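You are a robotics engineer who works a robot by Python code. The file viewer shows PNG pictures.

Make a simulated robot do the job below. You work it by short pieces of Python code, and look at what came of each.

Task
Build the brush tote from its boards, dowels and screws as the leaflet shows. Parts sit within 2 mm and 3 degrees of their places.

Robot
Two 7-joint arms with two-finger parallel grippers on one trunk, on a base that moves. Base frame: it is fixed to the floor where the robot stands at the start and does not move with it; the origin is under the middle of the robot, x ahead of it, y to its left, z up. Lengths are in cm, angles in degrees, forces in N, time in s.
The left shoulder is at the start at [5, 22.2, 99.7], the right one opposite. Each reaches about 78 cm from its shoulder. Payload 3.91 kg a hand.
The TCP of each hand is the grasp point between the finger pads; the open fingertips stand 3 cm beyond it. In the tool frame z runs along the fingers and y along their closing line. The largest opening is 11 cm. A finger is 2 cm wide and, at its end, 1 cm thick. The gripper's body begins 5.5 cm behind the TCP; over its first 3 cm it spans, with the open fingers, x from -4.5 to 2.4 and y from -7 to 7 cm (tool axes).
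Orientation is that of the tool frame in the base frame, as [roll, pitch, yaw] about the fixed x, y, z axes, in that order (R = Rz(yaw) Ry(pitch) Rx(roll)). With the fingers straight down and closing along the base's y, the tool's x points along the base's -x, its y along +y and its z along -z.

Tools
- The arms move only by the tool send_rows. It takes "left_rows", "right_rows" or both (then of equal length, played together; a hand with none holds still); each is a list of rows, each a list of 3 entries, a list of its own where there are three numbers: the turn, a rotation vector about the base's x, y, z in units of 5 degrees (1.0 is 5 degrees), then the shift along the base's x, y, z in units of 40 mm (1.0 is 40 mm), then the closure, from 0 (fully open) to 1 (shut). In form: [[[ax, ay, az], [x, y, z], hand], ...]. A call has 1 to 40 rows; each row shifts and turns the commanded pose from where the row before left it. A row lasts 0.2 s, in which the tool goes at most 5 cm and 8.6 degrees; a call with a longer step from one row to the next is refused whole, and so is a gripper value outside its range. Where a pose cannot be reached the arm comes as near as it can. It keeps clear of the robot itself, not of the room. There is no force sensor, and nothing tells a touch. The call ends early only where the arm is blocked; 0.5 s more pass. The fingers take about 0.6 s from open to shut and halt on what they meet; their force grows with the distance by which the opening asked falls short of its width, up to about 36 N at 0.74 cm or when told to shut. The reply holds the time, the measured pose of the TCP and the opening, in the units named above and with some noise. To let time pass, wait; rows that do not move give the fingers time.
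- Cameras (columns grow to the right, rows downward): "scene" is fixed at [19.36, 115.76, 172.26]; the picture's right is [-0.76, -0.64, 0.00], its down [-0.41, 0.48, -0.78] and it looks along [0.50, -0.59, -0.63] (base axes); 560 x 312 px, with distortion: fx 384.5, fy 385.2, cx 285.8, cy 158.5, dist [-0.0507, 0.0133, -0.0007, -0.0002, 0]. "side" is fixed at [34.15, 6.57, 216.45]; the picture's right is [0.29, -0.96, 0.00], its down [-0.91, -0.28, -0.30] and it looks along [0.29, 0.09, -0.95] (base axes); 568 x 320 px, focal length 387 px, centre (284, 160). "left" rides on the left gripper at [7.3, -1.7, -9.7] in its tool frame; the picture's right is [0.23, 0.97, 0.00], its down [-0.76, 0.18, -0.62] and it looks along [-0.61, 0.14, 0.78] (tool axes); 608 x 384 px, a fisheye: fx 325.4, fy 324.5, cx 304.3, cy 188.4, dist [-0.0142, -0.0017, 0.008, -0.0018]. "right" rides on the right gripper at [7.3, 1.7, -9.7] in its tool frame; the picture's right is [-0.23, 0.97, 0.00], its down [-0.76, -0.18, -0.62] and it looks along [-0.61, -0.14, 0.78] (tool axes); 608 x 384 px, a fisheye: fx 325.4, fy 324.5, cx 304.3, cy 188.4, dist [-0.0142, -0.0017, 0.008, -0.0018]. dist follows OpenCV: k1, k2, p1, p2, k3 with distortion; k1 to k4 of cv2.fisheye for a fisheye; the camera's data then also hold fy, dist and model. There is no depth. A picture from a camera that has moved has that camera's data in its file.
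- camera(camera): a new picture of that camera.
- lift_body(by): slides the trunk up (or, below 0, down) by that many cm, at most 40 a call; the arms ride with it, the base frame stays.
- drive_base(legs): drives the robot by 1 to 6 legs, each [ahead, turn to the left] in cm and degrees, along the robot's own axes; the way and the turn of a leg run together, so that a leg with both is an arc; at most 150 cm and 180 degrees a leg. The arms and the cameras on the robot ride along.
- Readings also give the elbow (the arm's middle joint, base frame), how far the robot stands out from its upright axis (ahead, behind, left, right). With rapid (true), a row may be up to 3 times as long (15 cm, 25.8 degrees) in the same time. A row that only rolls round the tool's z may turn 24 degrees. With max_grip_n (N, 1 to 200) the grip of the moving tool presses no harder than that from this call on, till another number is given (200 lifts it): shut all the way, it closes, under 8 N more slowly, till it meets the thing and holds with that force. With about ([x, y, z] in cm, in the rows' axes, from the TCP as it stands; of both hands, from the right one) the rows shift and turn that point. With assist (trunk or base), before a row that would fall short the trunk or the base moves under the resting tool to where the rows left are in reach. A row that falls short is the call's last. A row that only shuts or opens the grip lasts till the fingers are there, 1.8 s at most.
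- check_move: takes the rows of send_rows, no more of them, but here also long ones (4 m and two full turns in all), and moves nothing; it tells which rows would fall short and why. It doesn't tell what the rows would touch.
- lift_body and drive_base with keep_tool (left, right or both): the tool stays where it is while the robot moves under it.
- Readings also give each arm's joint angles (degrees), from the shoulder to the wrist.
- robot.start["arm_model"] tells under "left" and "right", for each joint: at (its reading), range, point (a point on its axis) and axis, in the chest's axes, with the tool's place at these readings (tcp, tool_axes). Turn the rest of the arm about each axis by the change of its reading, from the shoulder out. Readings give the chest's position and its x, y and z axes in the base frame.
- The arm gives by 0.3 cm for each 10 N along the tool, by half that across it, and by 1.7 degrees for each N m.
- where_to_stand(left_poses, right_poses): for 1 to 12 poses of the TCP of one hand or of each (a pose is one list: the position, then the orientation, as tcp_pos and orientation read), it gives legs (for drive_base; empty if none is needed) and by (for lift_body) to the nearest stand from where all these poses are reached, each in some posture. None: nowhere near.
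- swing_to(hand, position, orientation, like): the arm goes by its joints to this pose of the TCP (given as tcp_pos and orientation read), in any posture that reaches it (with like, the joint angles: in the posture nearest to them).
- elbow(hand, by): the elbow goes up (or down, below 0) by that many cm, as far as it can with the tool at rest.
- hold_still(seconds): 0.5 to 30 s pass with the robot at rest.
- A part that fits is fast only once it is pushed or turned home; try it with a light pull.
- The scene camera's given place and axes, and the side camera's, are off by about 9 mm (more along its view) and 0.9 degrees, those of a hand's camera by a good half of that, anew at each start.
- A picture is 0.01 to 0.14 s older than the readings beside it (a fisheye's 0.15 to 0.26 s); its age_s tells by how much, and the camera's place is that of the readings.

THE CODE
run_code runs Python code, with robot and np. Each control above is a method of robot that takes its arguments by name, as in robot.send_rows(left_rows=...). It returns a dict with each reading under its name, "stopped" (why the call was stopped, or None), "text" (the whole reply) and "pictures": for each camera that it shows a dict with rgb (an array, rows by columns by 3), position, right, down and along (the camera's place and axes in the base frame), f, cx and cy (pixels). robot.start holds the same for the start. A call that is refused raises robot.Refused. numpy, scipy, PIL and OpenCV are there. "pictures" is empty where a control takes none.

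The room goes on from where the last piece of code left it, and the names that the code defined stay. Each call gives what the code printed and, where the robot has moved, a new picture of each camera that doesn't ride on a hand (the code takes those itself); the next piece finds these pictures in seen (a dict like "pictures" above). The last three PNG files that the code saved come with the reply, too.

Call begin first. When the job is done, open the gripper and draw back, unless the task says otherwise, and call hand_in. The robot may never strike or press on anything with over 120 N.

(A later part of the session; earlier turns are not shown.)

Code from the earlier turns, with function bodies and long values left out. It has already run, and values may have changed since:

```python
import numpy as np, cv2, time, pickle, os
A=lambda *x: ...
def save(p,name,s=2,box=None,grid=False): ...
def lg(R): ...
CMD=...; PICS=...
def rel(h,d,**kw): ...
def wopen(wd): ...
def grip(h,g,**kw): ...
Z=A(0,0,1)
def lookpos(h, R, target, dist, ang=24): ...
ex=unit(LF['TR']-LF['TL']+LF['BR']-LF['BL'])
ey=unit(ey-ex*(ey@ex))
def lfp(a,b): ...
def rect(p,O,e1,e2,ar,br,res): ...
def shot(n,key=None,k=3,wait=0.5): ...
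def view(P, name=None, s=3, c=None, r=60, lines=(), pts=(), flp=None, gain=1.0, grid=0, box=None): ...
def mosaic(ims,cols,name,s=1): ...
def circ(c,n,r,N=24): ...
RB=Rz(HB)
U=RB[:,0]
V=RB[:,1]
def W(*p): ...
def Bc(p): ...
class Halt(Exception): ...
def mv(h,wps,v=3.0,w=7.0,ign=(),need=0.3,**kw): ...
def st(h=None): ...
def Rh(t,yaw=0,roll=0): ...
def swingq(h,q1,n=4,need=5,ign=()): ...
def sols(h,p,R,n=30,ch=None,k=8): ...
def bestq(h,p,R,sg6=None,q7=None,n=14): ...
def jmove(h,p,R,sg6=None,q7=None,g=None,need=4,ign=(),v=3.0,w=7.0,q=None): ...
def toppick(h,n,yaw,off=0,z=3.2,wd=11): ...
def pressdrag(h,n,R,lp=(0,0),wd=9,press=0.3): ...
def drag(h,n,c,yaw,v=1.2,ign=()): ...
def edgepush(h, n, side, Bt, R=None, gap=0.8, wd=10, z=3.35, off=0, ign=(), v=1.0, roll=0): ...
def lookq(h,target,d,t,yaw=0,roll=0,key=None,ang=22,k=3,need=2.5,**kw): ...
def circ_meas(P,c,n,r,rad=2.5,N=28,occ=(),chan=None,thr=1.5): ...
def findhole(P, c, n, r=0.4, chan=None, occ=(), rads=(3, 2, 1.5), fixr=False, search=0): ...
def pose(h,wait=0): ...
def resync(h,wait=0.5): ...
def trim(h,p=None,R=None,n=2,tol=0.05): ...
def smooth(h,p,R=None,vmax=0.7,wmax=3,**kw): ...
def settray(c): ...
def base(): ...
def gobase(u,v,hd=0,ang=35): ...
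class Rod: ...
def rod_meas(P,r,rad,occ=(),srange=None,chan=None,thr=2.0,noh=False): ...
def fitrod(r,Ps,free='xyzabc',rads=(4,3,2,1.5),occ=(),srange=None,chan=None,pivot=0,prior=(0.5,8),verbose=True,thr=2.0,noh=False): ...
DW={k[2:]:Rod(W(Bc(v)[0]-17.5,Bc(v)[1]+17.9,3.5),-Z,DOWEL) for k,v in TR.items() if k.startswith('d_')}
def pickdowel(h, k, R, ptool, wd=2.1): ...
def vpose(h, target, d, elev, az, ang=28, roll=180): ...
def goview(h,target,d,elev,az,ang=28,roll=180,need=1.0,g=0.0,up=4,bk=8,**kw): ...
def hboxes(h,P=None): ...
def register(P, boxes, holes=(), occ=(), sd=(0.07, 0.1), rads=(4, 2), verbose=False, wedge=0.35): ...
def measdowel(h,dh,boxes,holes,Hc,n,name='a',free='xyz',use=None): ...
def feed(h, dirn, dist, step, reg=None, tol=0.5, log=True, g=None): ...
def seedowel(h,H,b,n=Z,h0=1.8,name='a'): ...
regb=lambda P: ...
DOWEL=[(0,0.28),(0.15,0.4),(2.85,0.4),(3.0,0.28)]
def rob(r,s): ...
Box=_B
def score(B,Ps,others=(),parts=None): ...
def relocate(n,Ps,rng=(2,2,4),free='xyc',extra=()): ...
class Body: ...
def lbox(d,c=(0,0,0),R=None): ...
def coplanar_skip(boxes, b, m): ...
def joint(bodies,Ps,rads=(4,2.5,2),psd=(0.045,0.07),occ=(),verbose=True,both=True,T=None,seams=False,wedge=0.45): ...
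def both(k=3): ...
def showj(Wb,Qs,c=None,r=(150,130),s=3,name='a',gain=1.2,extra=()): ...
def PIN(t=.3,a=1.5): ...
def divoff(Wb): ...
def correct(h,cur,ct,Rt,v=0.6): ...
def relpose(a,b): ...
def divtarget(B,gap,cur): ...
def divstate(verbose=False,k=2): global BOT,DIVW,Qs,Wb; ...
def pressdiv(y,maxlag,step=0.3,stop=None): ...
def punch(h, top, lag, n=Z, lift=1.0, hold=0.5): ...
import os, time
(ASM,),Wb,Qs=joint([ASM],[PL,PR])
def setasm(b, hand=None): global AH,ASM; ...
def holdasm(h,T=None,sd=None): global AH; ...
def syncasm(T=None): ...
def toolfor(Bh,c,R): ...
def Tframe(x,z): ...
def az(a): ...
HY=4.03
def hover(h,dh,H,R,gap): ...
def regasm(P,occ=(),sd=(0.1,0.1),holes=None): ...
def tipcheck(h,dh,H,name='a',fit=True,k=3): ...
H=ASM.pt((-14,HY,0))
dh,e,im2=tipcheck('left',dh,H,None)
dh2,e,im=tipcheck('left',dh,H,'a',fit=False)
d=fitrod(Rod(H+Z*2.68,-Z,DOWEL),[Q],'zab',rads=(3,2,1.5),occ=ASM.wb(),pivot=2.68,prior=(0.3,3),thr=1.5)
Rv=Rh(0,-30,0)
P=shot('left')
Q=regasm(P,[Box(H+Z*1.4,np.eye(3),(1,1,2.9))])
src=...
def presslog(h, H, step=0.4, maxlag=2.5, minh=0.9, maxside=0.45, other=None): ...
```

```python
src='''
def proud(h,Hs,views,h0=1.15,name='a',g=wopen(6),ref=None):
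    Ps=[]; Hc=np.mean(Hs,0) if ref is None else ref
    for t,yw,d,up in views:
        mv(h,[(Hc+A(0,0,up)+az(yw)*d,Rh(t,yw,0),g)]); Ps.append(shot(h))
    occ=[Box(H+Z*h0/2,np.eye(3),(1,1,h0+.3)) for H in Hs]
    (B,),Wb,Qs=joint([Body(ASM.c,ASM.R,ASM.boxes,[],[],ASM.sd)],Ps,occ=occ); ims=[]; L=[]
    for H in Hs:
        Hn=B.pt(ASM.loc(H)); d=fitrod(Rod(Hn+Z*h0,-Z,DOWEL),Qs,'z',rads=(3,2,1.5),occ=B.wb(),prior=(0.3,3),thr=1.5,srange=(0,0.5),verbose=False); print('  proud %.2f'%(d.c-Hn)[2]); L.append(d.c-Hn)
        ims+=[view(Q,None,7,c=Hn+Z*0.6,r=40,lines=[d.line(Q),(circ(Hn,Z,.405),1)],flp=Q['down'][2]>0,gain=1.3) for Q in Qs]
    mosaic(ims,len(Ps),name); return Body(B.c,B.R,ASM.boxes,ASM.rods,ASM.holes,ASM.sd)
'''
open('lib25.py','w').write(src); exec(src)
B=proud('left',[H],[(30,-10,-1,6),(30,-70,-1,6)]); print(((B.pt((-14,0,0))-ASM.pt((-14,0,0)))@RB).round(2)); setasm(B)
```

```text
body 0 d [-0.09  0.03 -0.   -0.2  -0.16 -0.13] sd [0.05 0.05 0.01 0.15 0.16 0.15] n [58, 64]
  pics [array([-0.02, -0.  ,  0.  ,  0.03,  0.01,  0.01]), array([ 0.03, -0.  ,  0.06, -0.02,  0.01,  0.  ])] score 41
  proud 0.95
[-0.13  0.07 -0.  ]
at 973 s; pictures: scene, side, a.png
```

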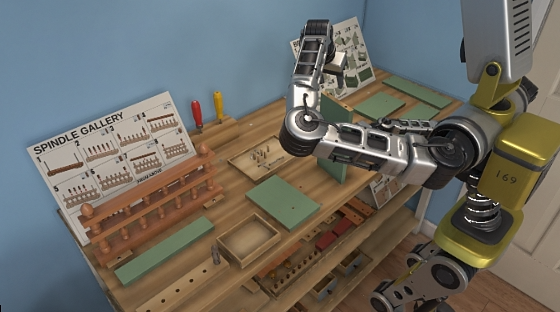

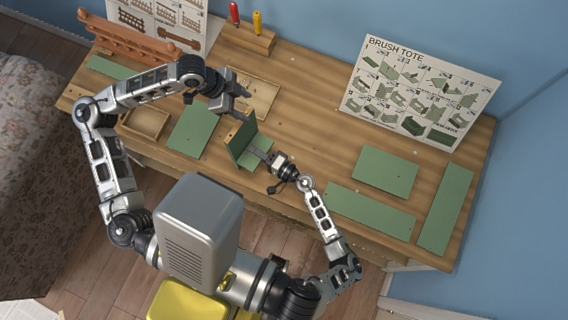

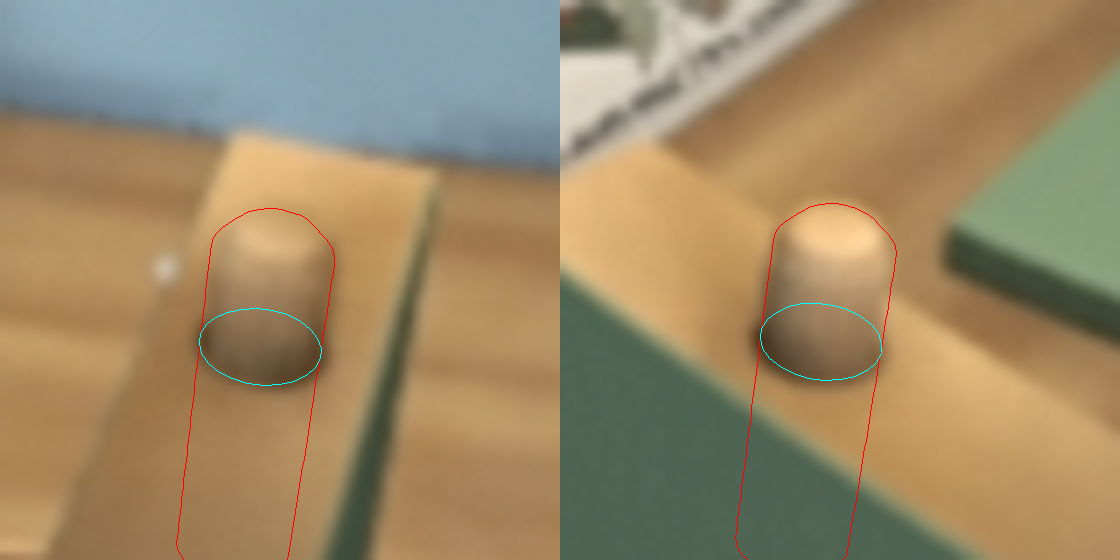

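```python
ASM.rods=[(Rod((-15,HY,0),(1,0,0),DOWEL),(0,0.9))]; ASM.holes=[(A(-14,-HY,0),A(-1,0,0),0.405)]
for k in DW: DW[k].c=DW[k].c-U*0.05
mv('left',[(W(14,48,38),Rh(10,0,0),wopen(2.1)),(W(24,52,22),None)])
dh=pickdowel('left','M2',Rh(10,0,0),(-0.13,0,1.6)); print(dh); os.replace('a.png','b.png')
H=ASM.pt((-14,-HY,0)); R=Rh(10,-30,0)
mv('left',[(W(26,50,22),None),(W(16,48,38),R),(hover('left',dh,H,R,4),R),(hover('left',dh,H,R,1.0),R,None,1.0)]); st('left')
dh,e,im1=tipcheck('left',dh,H,None)
rel('left',-e+A(0,0,0.3),v=0.5); dh,e,im2=tipcheck('left',dh,H,None); mosaic([im1,im2],2,'a')
```

```text
seen off [ 0.1  -0.04  0.  ]
w 0.65
Rod(c=[-0.1   0.    1.67], a=[0.17 0.   0.98])
left B [ 6.51 34.02 33.78] w 0.65 q [122.  40. -88. 111. 115. -95.  43.] el [-6. 62. 46.] err [-0.14  0.09  0.17] [ 0.1  0.1 -0. ]
  reg left [-0.07  0.07 -0.16] [-0.12 -0.04 -0.03] [119, 30] [23] 0.04
  in hand shift [-0.1  -0.08  0.  ]
  tip-hole [-0.09  0.01  1.  ] tilt [-0. -0.  0.]
  reg left [-0.13  0.02 -0.15] [-0.13 -0.04 -0.02] [116, 30] [18] 0.05
  in hand shift [-0.06  0.1   0.  ]
  tip-hole [0.16 0.02 0.27] tilt [-0. -0.  0.]
at 995 s; pictures: scene, side, b.png, a.png
```

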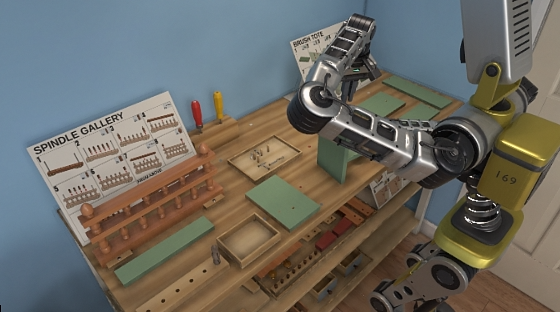

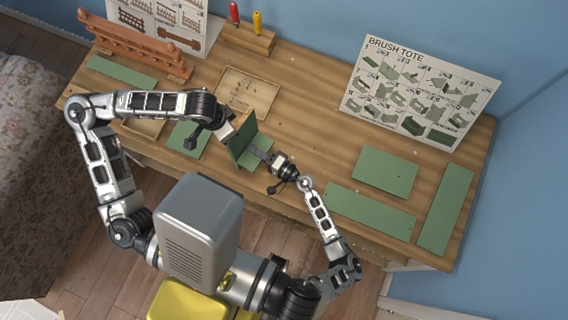

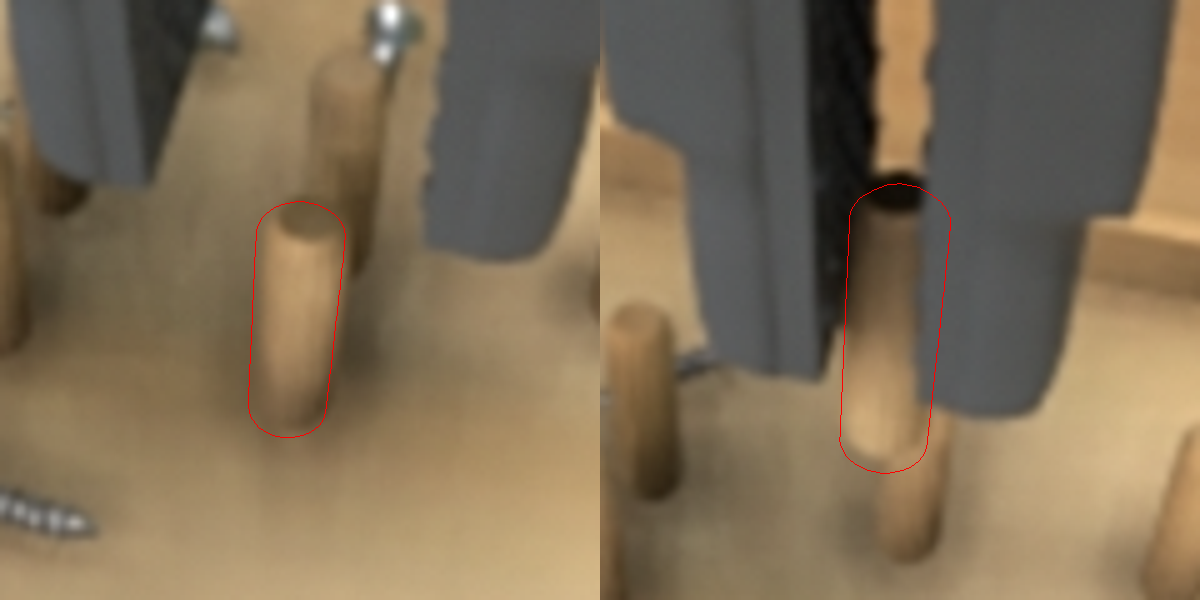

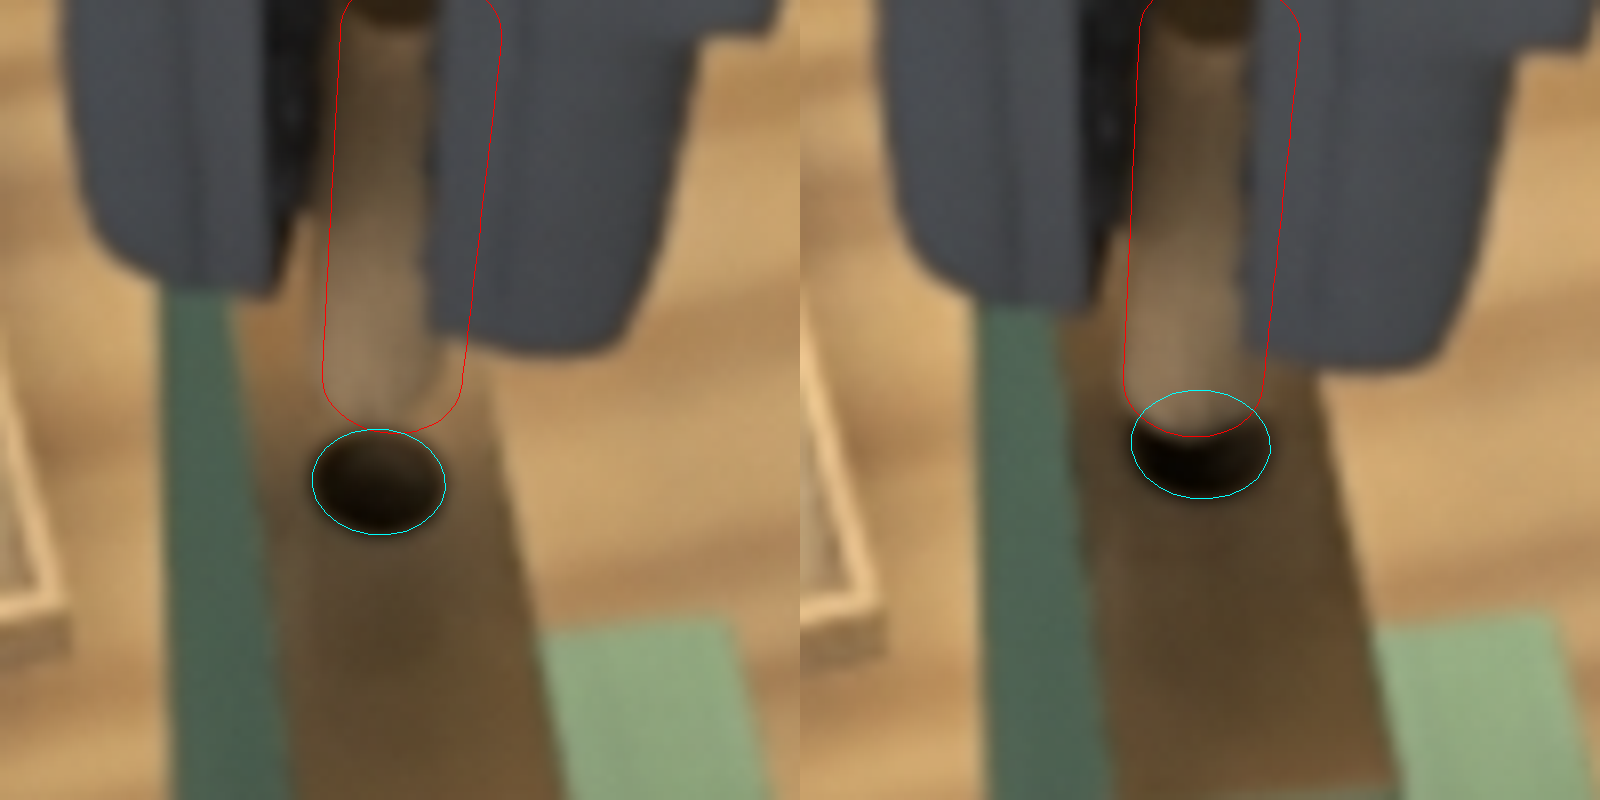

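```python
print(dh); dh.c[1]=0.05
ims=[]
for i in range(2):
    dh,e,im=tipcheck('left',dh,H,None); ims.append(im); print(dh)
    rel('left',-e*0.9+A(0,0,0.27),v=0.5)
dh,e,im=tipcheck('left',dh,H,None); ims.append(im); mosaic(ims,3,'a',0.8)
```

```text
Rod(c=[-0.25  0.02  1.67], a=[0.17 0.   0.98])
  reg left [-0.18  0.04 -0.09] [-0.16 -0.04 -0.01] [123, 30] [17] 0.05
  in hand shift [-0.   -0.03  0.  ]
  tip-hole [0.11 0.03 0.33] tilt [-0.1 -0.   0. ]
Rod(c=[-0.26  0.02  1.67], a=[0.17 0.   0.98])
  reg left [-0.11  0.06 -0.12] [-0.11 -0.05 -0.03] [116, 31] [15] 0.05
  in hand shift [ 0.01 -0.    0.  ]
  tip-hole [-0.05  0.01  0.35] tilt [-0.1 -0.   0. ]
Rod(c=[-0.25  0.02  1.67], a=[0.17 0.   0.98])
  reg left [-0.07  0.05 -0.06] [-0.11 -0.06 -0.01] [120, 30] [17] 0.05
  in hand shift [-0.  0.  0.]
  tip-hole [ 0.06 -0.06  0.21] tilt [-0.1 -0.   0. ]
at 998 s; pictures: scene, side, a.png
```

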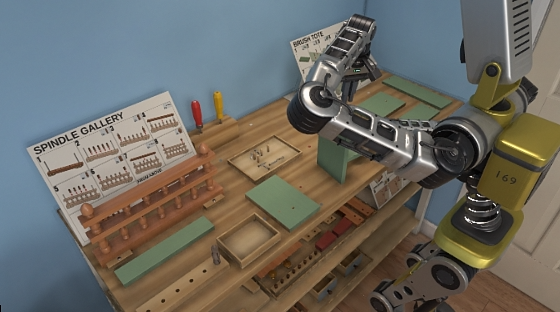

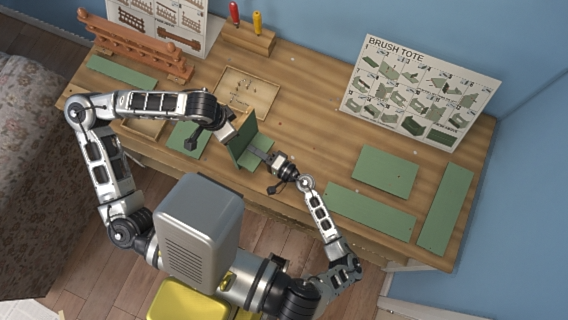

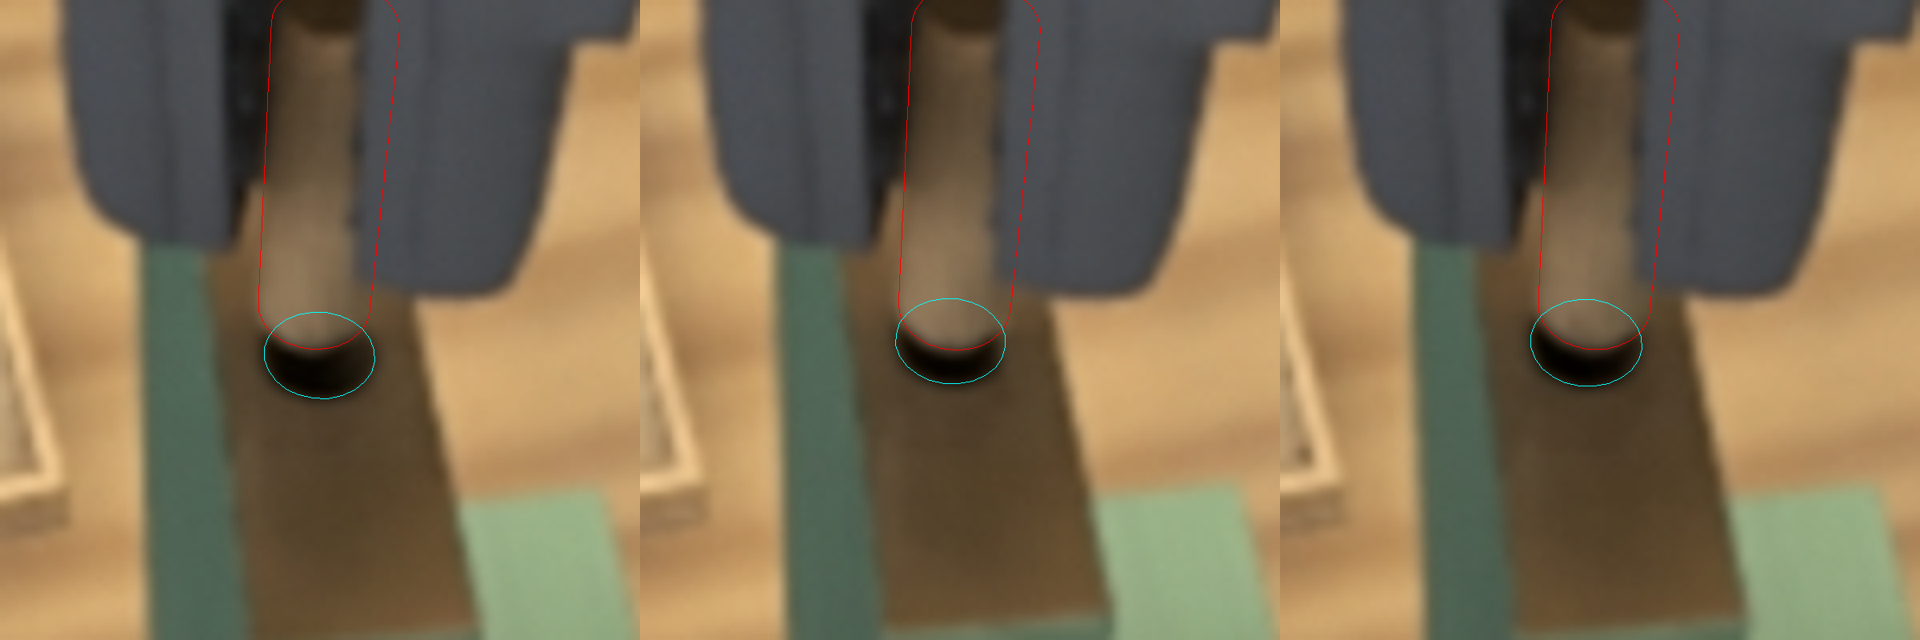

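```python
rel('left',np.r_[-e[:2]*0.7,0],v=0.5)
out=feed('left',-Z,0.9,0.15,tol=0.2)
dh2,e,im=tipcheck('left',dh,H,'a',fit=False)
```

```text
cmd 0.15 true 0.05 lag 0.10 side [0.13 0.05 0.  ] turn [ 0.1 -0.   0.1]
   cmd 0.30 true 0.23 lag 0.07 side [-0.01 -0.08  0.  ] turn [-0. -0.  0.]
   cmd 0.45 true 0.47 lag -0.02 side [ 0.08 -0.03  0.  ] turn [ 0.  -0.1  0. ]
   cmd 0.60 true 0.56 lag 0.04 side [ 0.08 -0.09  0.  ] turn [-0.  -0.1  0.1]
   cmd 0.75 true 0.59 lag 0.16 side [ 0.14 -0.01  0.  ] turn [-0.2 -0.3  0. ]
   cmd 0.90 true 0.75 lag 0.15 side [0.12 0.02 0.  ] turn [-0.2 -0.3  0.1]
  reg left [-0.06  0.01 -0.07] [-0.06 -0.03 -0.05] [114, 30] [4] 0.04
  tip-hole [ 0.11 -0.06 -0.57] tilt [0.  0.2 0. ]
at 1005 s; pictures: scene, side, a.png
```

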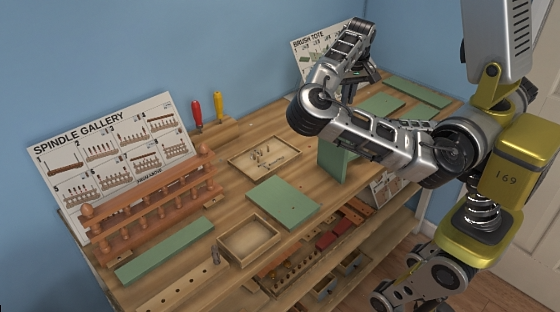

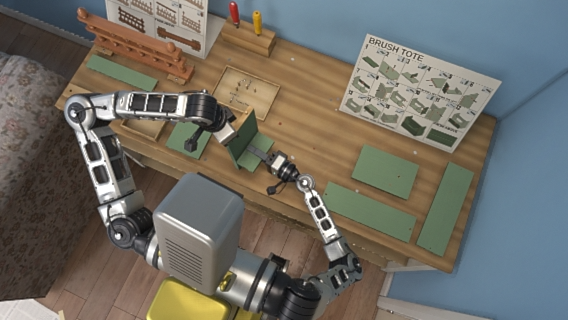

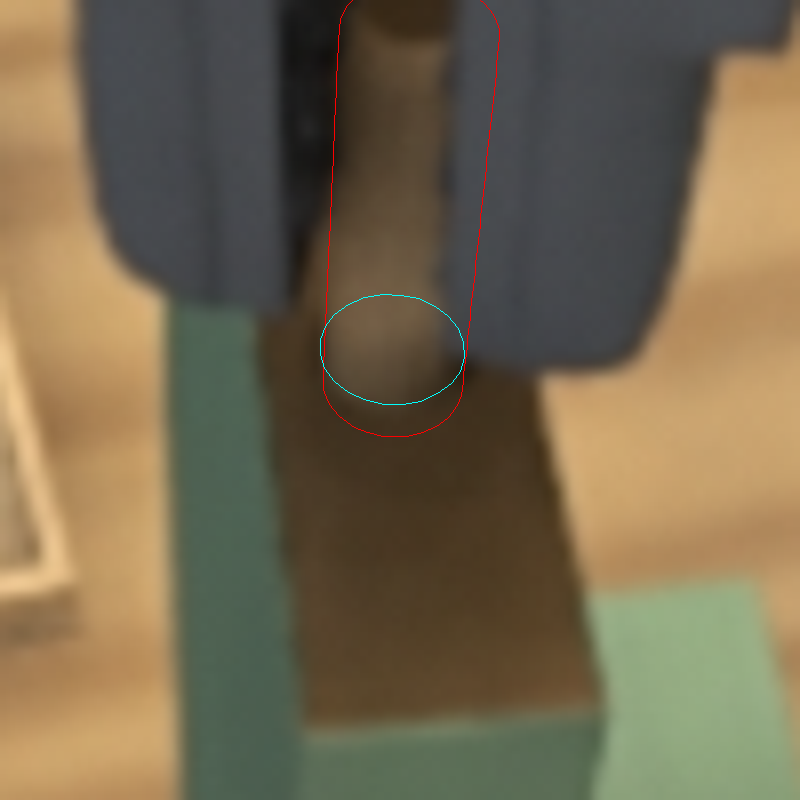

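```python
src='''
def letgo(h,H,h0=2.55,name='a'):
    rel(h,(0,0,0.1),v=0.5); grip(h,wopen(2.6)); rel(h,(0,0,3.0),v=1.0)
    P=shot(h); Q=regasm(P,[Box(H+Z*1.4,np.eye(3),(1,1,2.9))]); d=fitrod(Rod(H+Z*h0,-Z,DOWEL),[Q],'zab',rads=(3,2,1.5),occ=ASM.wb(),pivot=h0,prior=(0.3,3),thr=1.5); print('top',((d.c-H)@RB).round(2))
    view(Q,name,8,c=H+Z*1.5,r=50,lines=[d.line(Q),(circ(H,Z,.405),1)],flp=Q['down'][2]>0,gain=1.3)
    if np.linalg.norm((d.c-H)[:2])>0.25 or abs((d.c-H)[2]-h0)>0.35: raise Halt('dowel off')
    return (d.c-H)[2]
def overdowel(h,H,h0,Rv):
    mv(h,[(H+Z*(h0+3+1.2),Rv,None),(None,None,1.0)]); trim(h,H+Z*(h0+3+0.35),Rv); st(h)
    P=shot(h); Q=regasm(P,[Box(H+Z*1.4,np.eye(3),(1,1,2.9))]); e=Q['tool'][0]-H; print((e@RB).round(2)); rel(h,np.r_[-e[:2],0],v=0.5)
'''
open('lib26.py','w').write(src); exec(src)
h0=letgo('left',H,name='b'); overdowel('left',H,h0,Rh(0,-30,0))
log=presslog('left',H,maxlag=2.6,other='right')
H1_=ASM.pt((-14,HY,0)); B=proud('left',[H1_,H],[(30,-70,-3,7),(25,-40,-3,7)],h0=1.0,g=wopen(10))
```

```text
reg left [-0.06  0.15 -0.08] [-0.14 -0.01 -0.09] [153, 30] [0] 0.05
Rod(c=[ 65.81  32.88 116.73], a=[ 0.01 -0.01 -1.  ]) n [39] med 0.21 
top [-0.02  0.03  2.75]
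left B [ 6.93 33.71 34.12] w 0.0 q [ 122.   35.  -90.  102.  120. -102.   41.] el [-4. 60. 46.] err [-0.05 -0.03  0.03] [-0.3  0.1  0.2]
  reg left [-0.06  0.13 -0.05] [-0.02 -0.03  0.  ] [57, 32] [0] 0.05
[-0.07  0.06  6.02]
   tip 2.74 lag 0.06 side [ 0.1  -0.04] turn [ 0. -0. -0.] other [ 0.04 -0.    0.11]
   tip 2.59 lag 0.31 side [ 0.2  -0.02] turn [-0.  -0.1  0.1] other [0.04 0.   0.11]
   tip 2.41 lag 0.54 side [ 0.2  -0.01] turn [-0.1 -0.2  0. ] other [0.03 0.02 0.12]
   tip 2.17 lag 0.69 side [0.18 0.02] turn [-0.2 -0.4  0.1] other [0.01 0.   0.12]
   tip 1.97 lag 0.90 side [ 0.09 -0.03] turn [-0.3 -0.6  0.1] other [-0.05  0.01  0.13]
   tip 1.82 lag 1.15 side [ 0.22 -0.02] turn [-0.4 -0.5  0.2] other [0.02 0.05 0.15]
   tip 1.68 lag 1.40 side [ 0.13 -0.1 ] turn [-0.4 -0.7  0.1] other [0.   0.05 0.15]
   tip 1.46 lag 1.59 side [-0. -0.] turn [-0.3 -0.7  0.1] other [-0.01  0.04  0.15]
   tip 1.23 lag 1.76 side [-0.05 -0.15] turn [-0.4 -0.7  0.1] other [0.01 0.03 0.15]
   tip 1.00 lag 1.93 side [-0.14 -0.03] turn [-0.4 -0.7  0. ] other [-0.01 -0.17  0.22]
   tip 0.83 lag 2.15 side [-0.35  0.04] turn [-0.5 -1.  -0.1] other [ 0.05 -0.23  0.1 ]
  body 0 d [ 0.1  -0.15 -0.    0.17  0.13  0.06] sd [0.05 0.05 0.01 0.12 0.12 0.11] n [102, 109]
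  pics [array([ 0.02, -0.  ,  0.01, -0.01, -0.  , -0.  ]), array([-0.03,  0.01, -0.  ,  0.02,  0.01, -0.  ])] score 83
  proud 0.97
  proud 0.89
at 1029 s; pictures: scene, side, b.png, a.png
```

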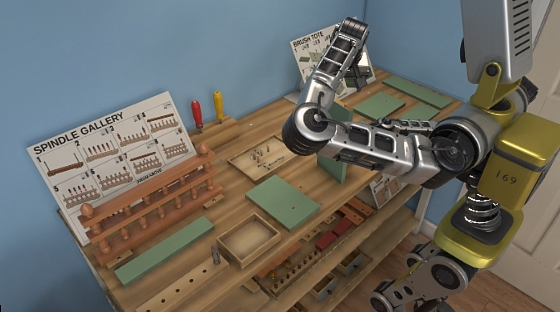

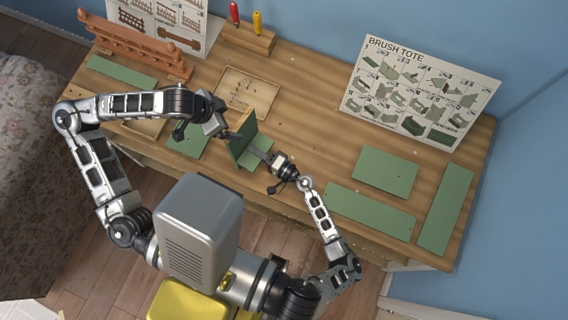

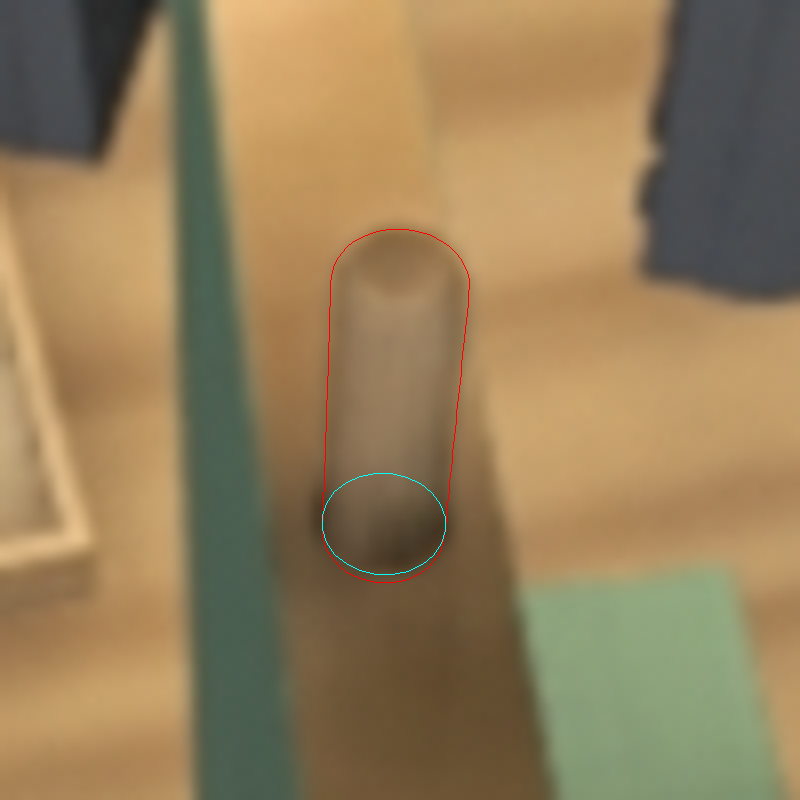

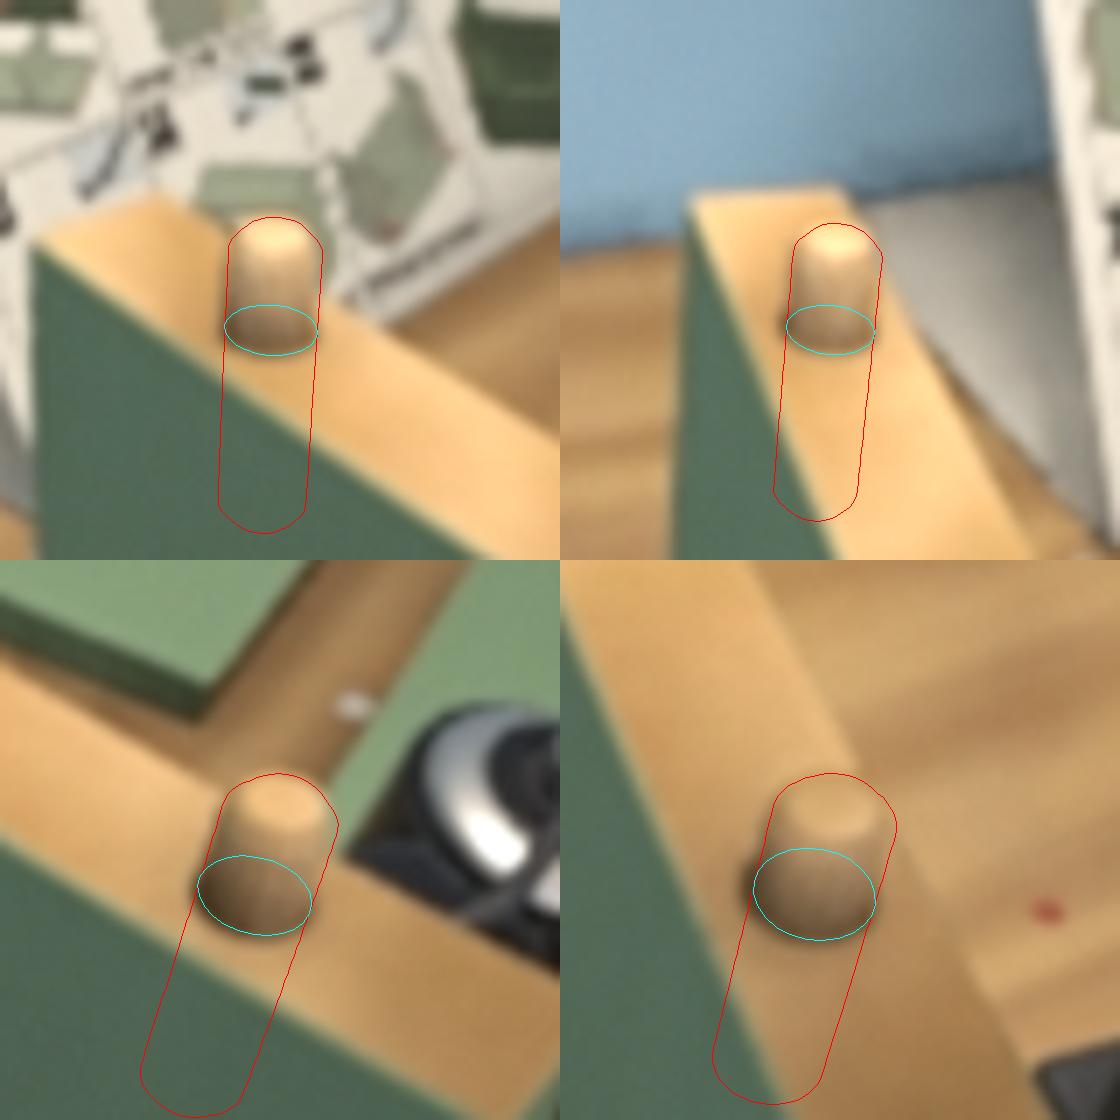

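```python
setasm(B); top=ASM.pt((-14,0,0))
R=Rh(68,-100,0); p=lookpos('left',R,top+Z*0.3,17.0,22)
mv('left',[(p+az(80)*4+Z*3,R,0.0),(p,R,0.0,1.5)]); st('left')
P=shot('left',k=5); print(Bc(P['position']))
Q=regasm(P,holes=[]); ims=[]
for s in(1,-1):
    Hn=ASM.pt((-14,s*HY,0)); d=fitrod(Rod(Hn+Z*0.95,-Z,DOWEL),[Q],'xz',rads=(3,2,1.5),occ=ASM.wb(),prior=(0.3,3),thr=1.5,srange=(0,0.8),verbose=False); print(((d.c-Hn)@RB).round(3))
    ims.append(view(Q,None,14,c=Hn+Z*0.4,r=28,lines=[d.line(Q)]+ASM.wb()[0].lines(Q),flp=1,gain=1.1))
mosaic(ims,2,'a'); view(Q,'b',2.5,flp=1)
```

```text
left B [11.88 37.95 31.44] w 10.95 q [ 82.  60. -68.  95. 149. -75. -67.] el [-9. 69. 32.] err [-0.02 -0.02  0.01] [ 0.  0. -0.]
[12.29 48.71 27.64]
  reg left [ 0.06 -0.08  0.02] [-0.01  0.02  0.01] [56, 0] [] 0.03
[0.   0.   1.02]
[0.11 0.01 0.88]
at 1034 s; pictures: scene, side, a.png, b.png
```

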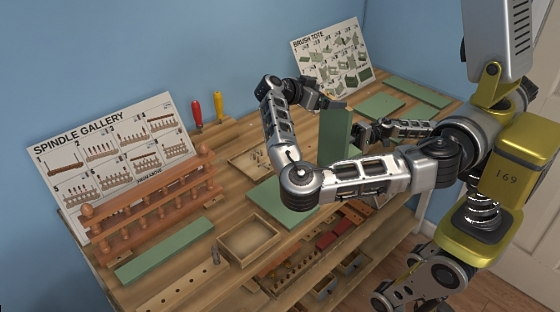

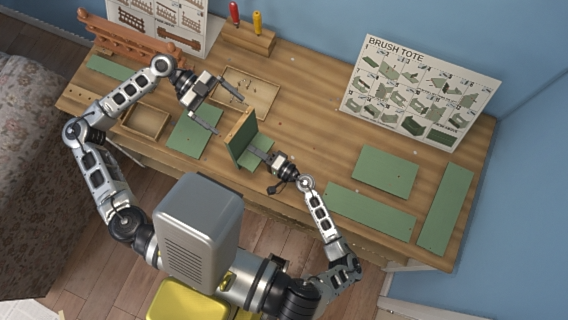

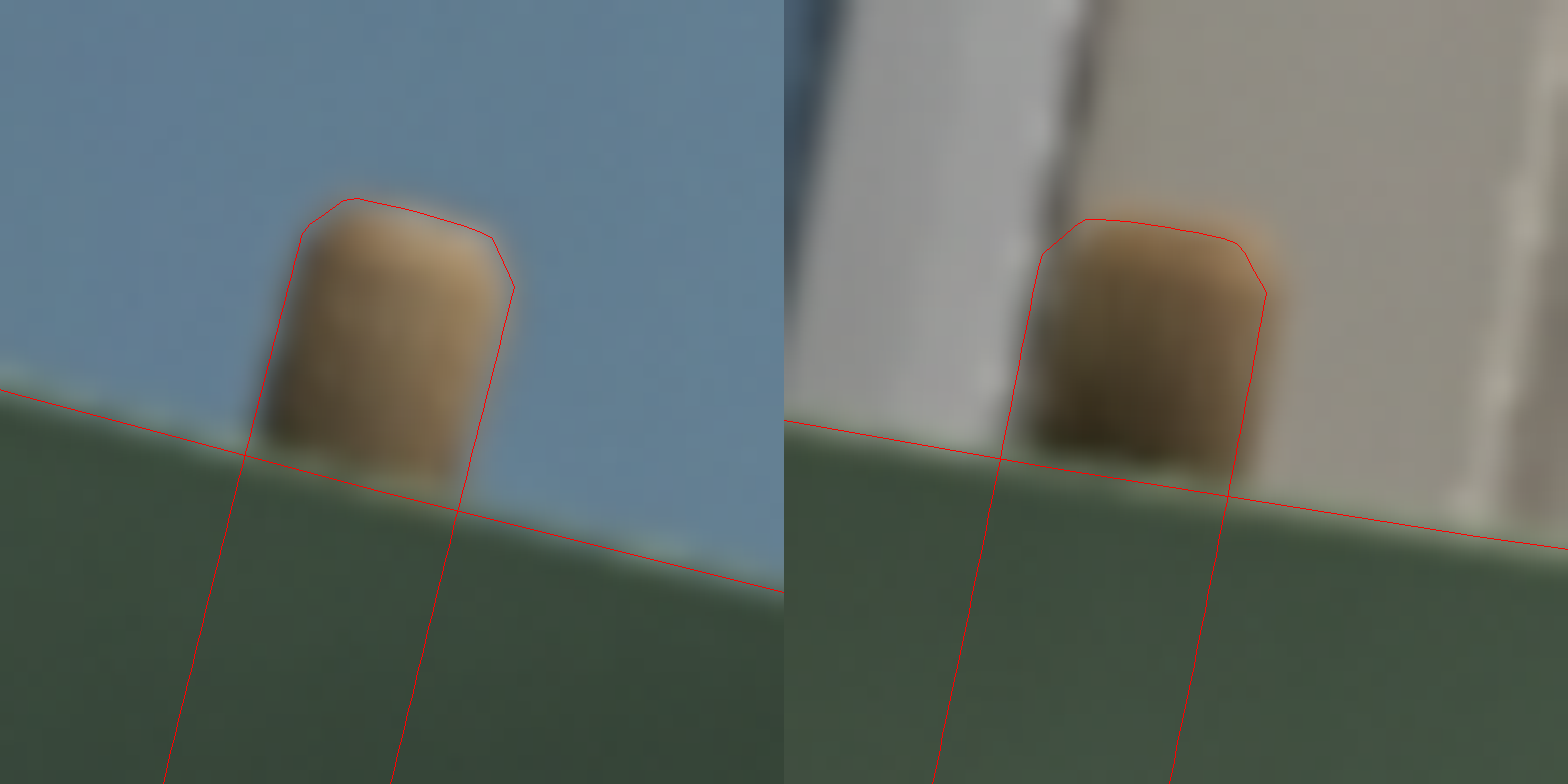

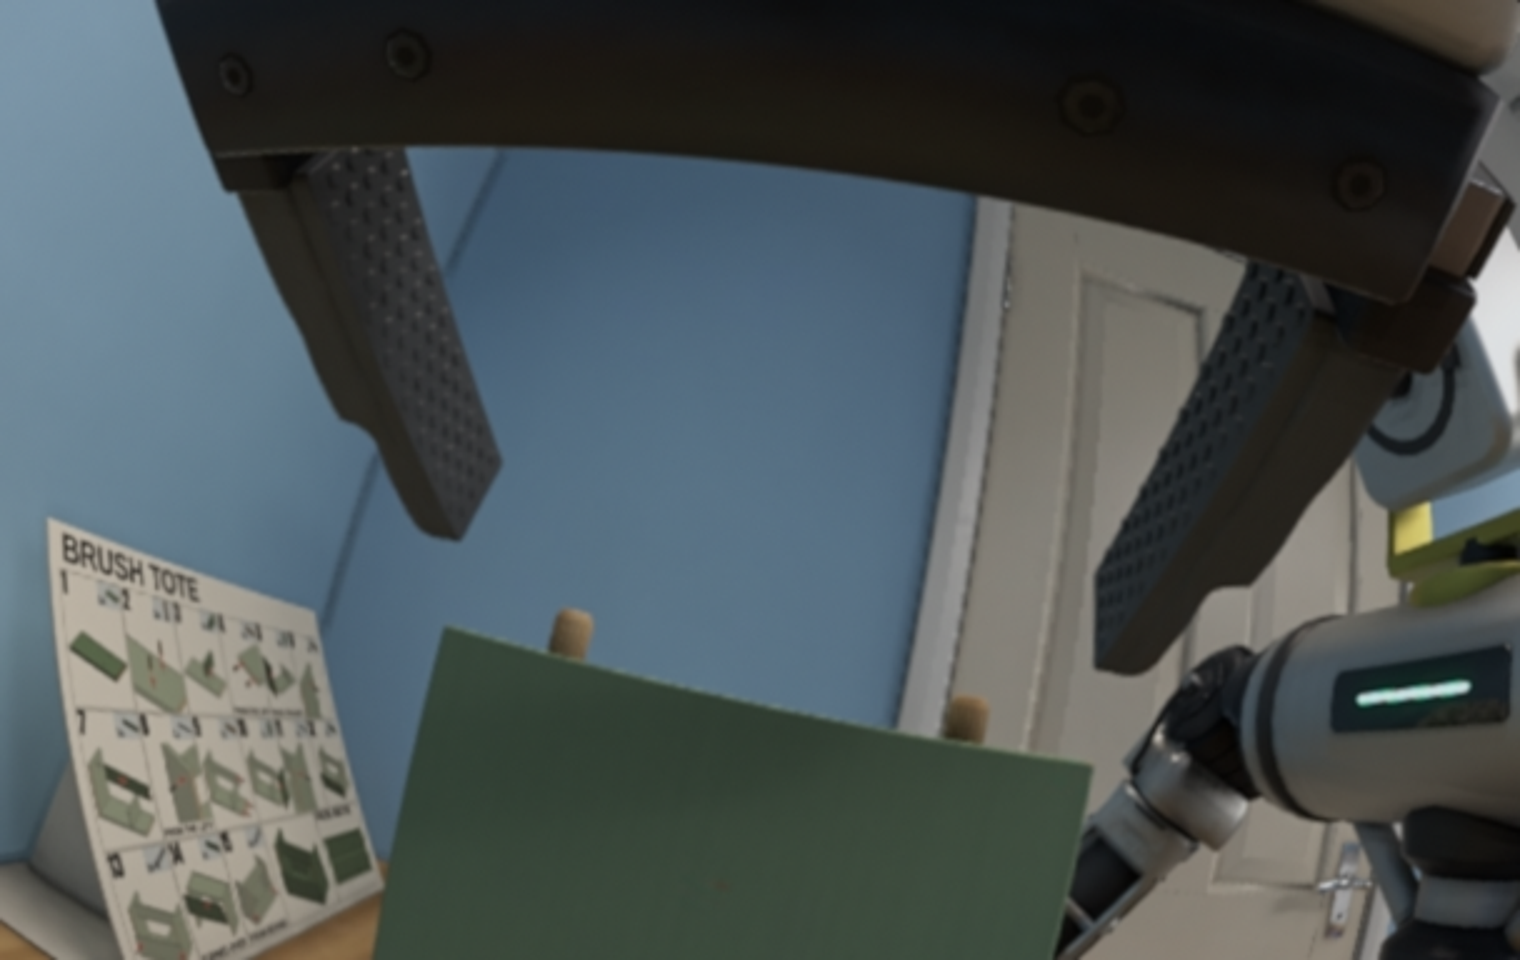

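```python
im1=rect(PICS['lf_12_-7.5'],lfp(12,-7.5),ex,ey,(-8.5,10.5),(-6,7),0.014)
im2=rect(PICS['lf_-1.5_3'],lfp(-1.5,3),ex,ey,(-8.5,10.5),(-7,6),0.014)
save(im1,'a',1); save(im2,'b',1)
```

```text
at 1034 s; pictures: a.png, b.png
```

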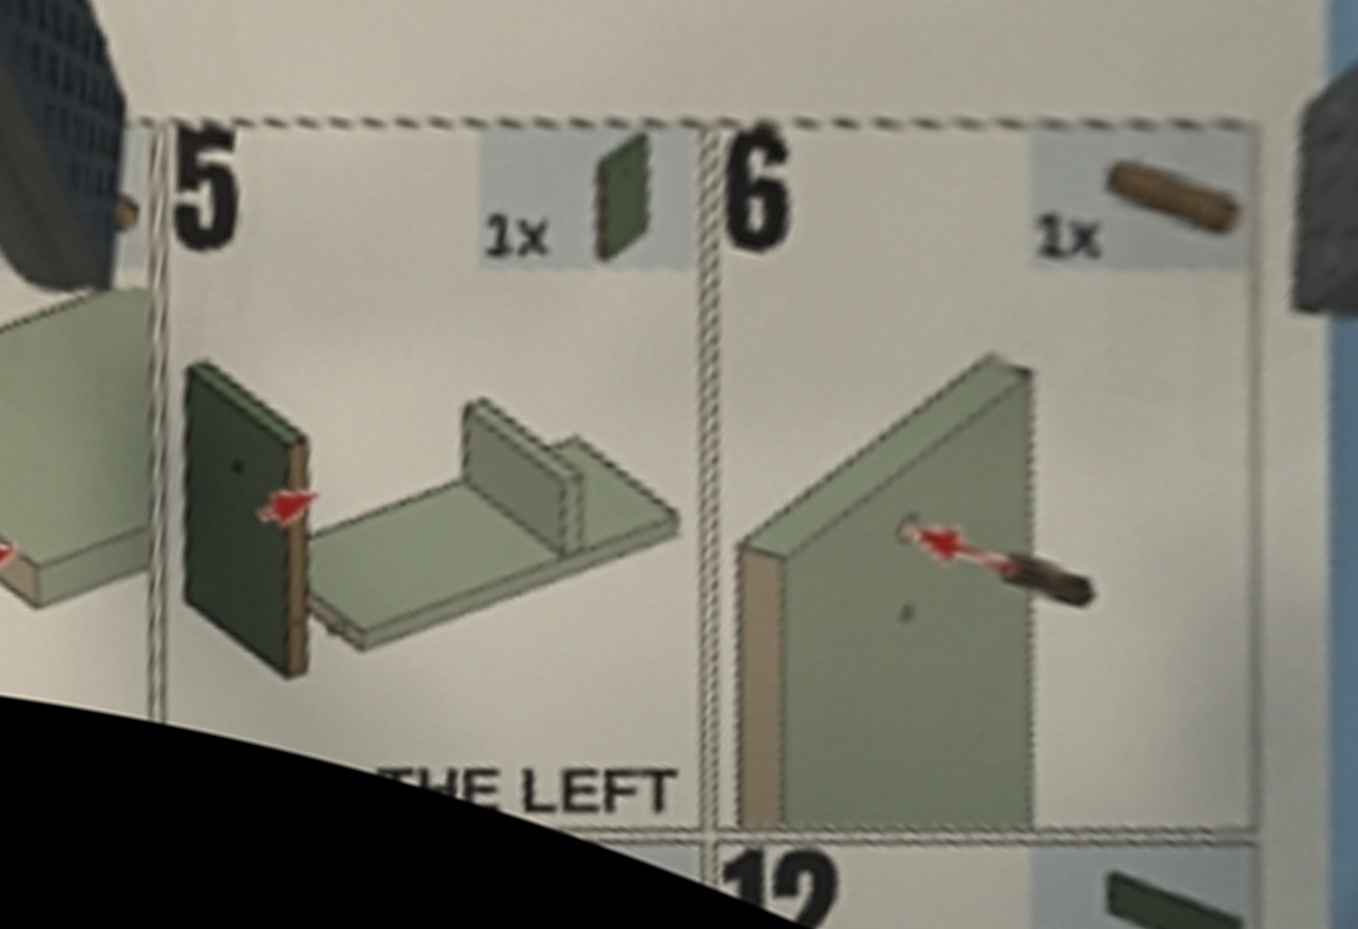

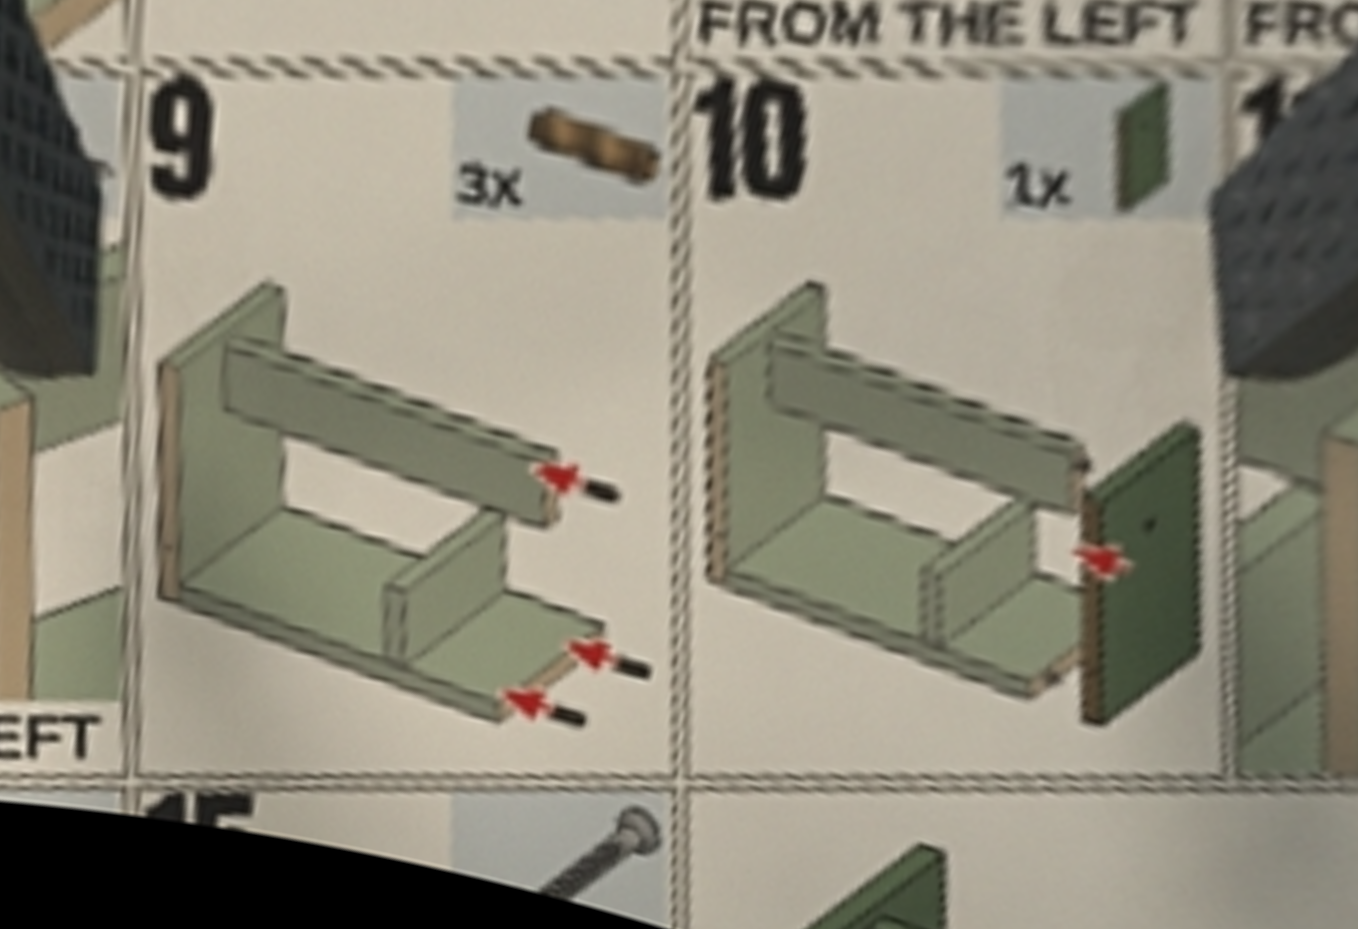

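```python
def sideproud(name='a'):
    top=ASM.pt((-14,0,0)); R=Rh(68,-100,0); p=lookpos('left',R,top+Z*0.3,17.0,22)
    mv('left',[(CMD['left'][0]+Z*2,None),(p+az(80)*2+Z*4,R,None),(p+Z*2,R,0.0),(p,R,0.0,1.5)])
    P=shot('left',k=5); Q=regasm(P,holes=[]); ims=[]
    for s in(1,-1):
        Hn=ASM.pt((-14,s*HY,0)); d=fitrod(Rod(Hn+Z*0.95,-Z,DOWEL),[Q],'xz',rads=(3,2,1.5),occ=ASM.wb(),prior=(0.3,3),thr=1.5,srange=(0,0.8),verbose=False); print(((d.c-Hn)@RB).round(3))
        ims.append(view(Q,None,10,c=Hn+Z*0.4,r=28,lines=[d.line(Q)]+ASM.wb()[0].lines(Q),flp=1,gain=1.1))
    mosaic(ims,2,name)
Hf=ASM.pt((-14,HY,0)); mv('left',[(CMD['left'][0]+Z*4,None,wopen(3))])
overdowel('left',Hf,1.0,Rh(0,-30,0))
log=presslog('left',Hf,step=0.5,maxlag=2.85,minh=0.7,other='right')
sideproud()
```

```text
left B [14.91 32.2  32.26] w 0.0 q [119.  25. -97.  82. 116. -99.  28.] el [-1. 55. 46.] err [-0.16  0.05 -0.07] [-0.2  0.5 -0. ]
  reg left [ 0.09 -0.04 -0.01] [ 0.03 -0.05  0.  ] [93, 22] [0] 0.05
[-0.01 -0.03  4.35]
   tip 0.89 lag 0.03 side [0.09 0.11] turn [0.1 0.1 0. ] other [-0.03 -0.07  0.23]
   tip 0.90 lag 0.54 side [-0.01 -0.04] turn [ 0.  -0.1  0.1] other [ 0.06 -0.1   0.11]
   tip 0.96 lag 1.10 side [-0.01 -0.02] turn [-0.1 -0.3  0.1] other [ 0.05 -0.1   0.1 ]
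   tip 0.91 lag 1.55 side [-0.18  0.08] turn [-0.4 -0.5  0.1] other [ 0.06 -0.08  0.12]
  reg left [ 0.03 -0.03 -0.02] [0.   0.02 0.  ] [56, 0] [] 0.03
[-0.   -0.    1.02]
[0.03 0.   0.87]
at 1052 s; pictures: scene, side, a.png
```

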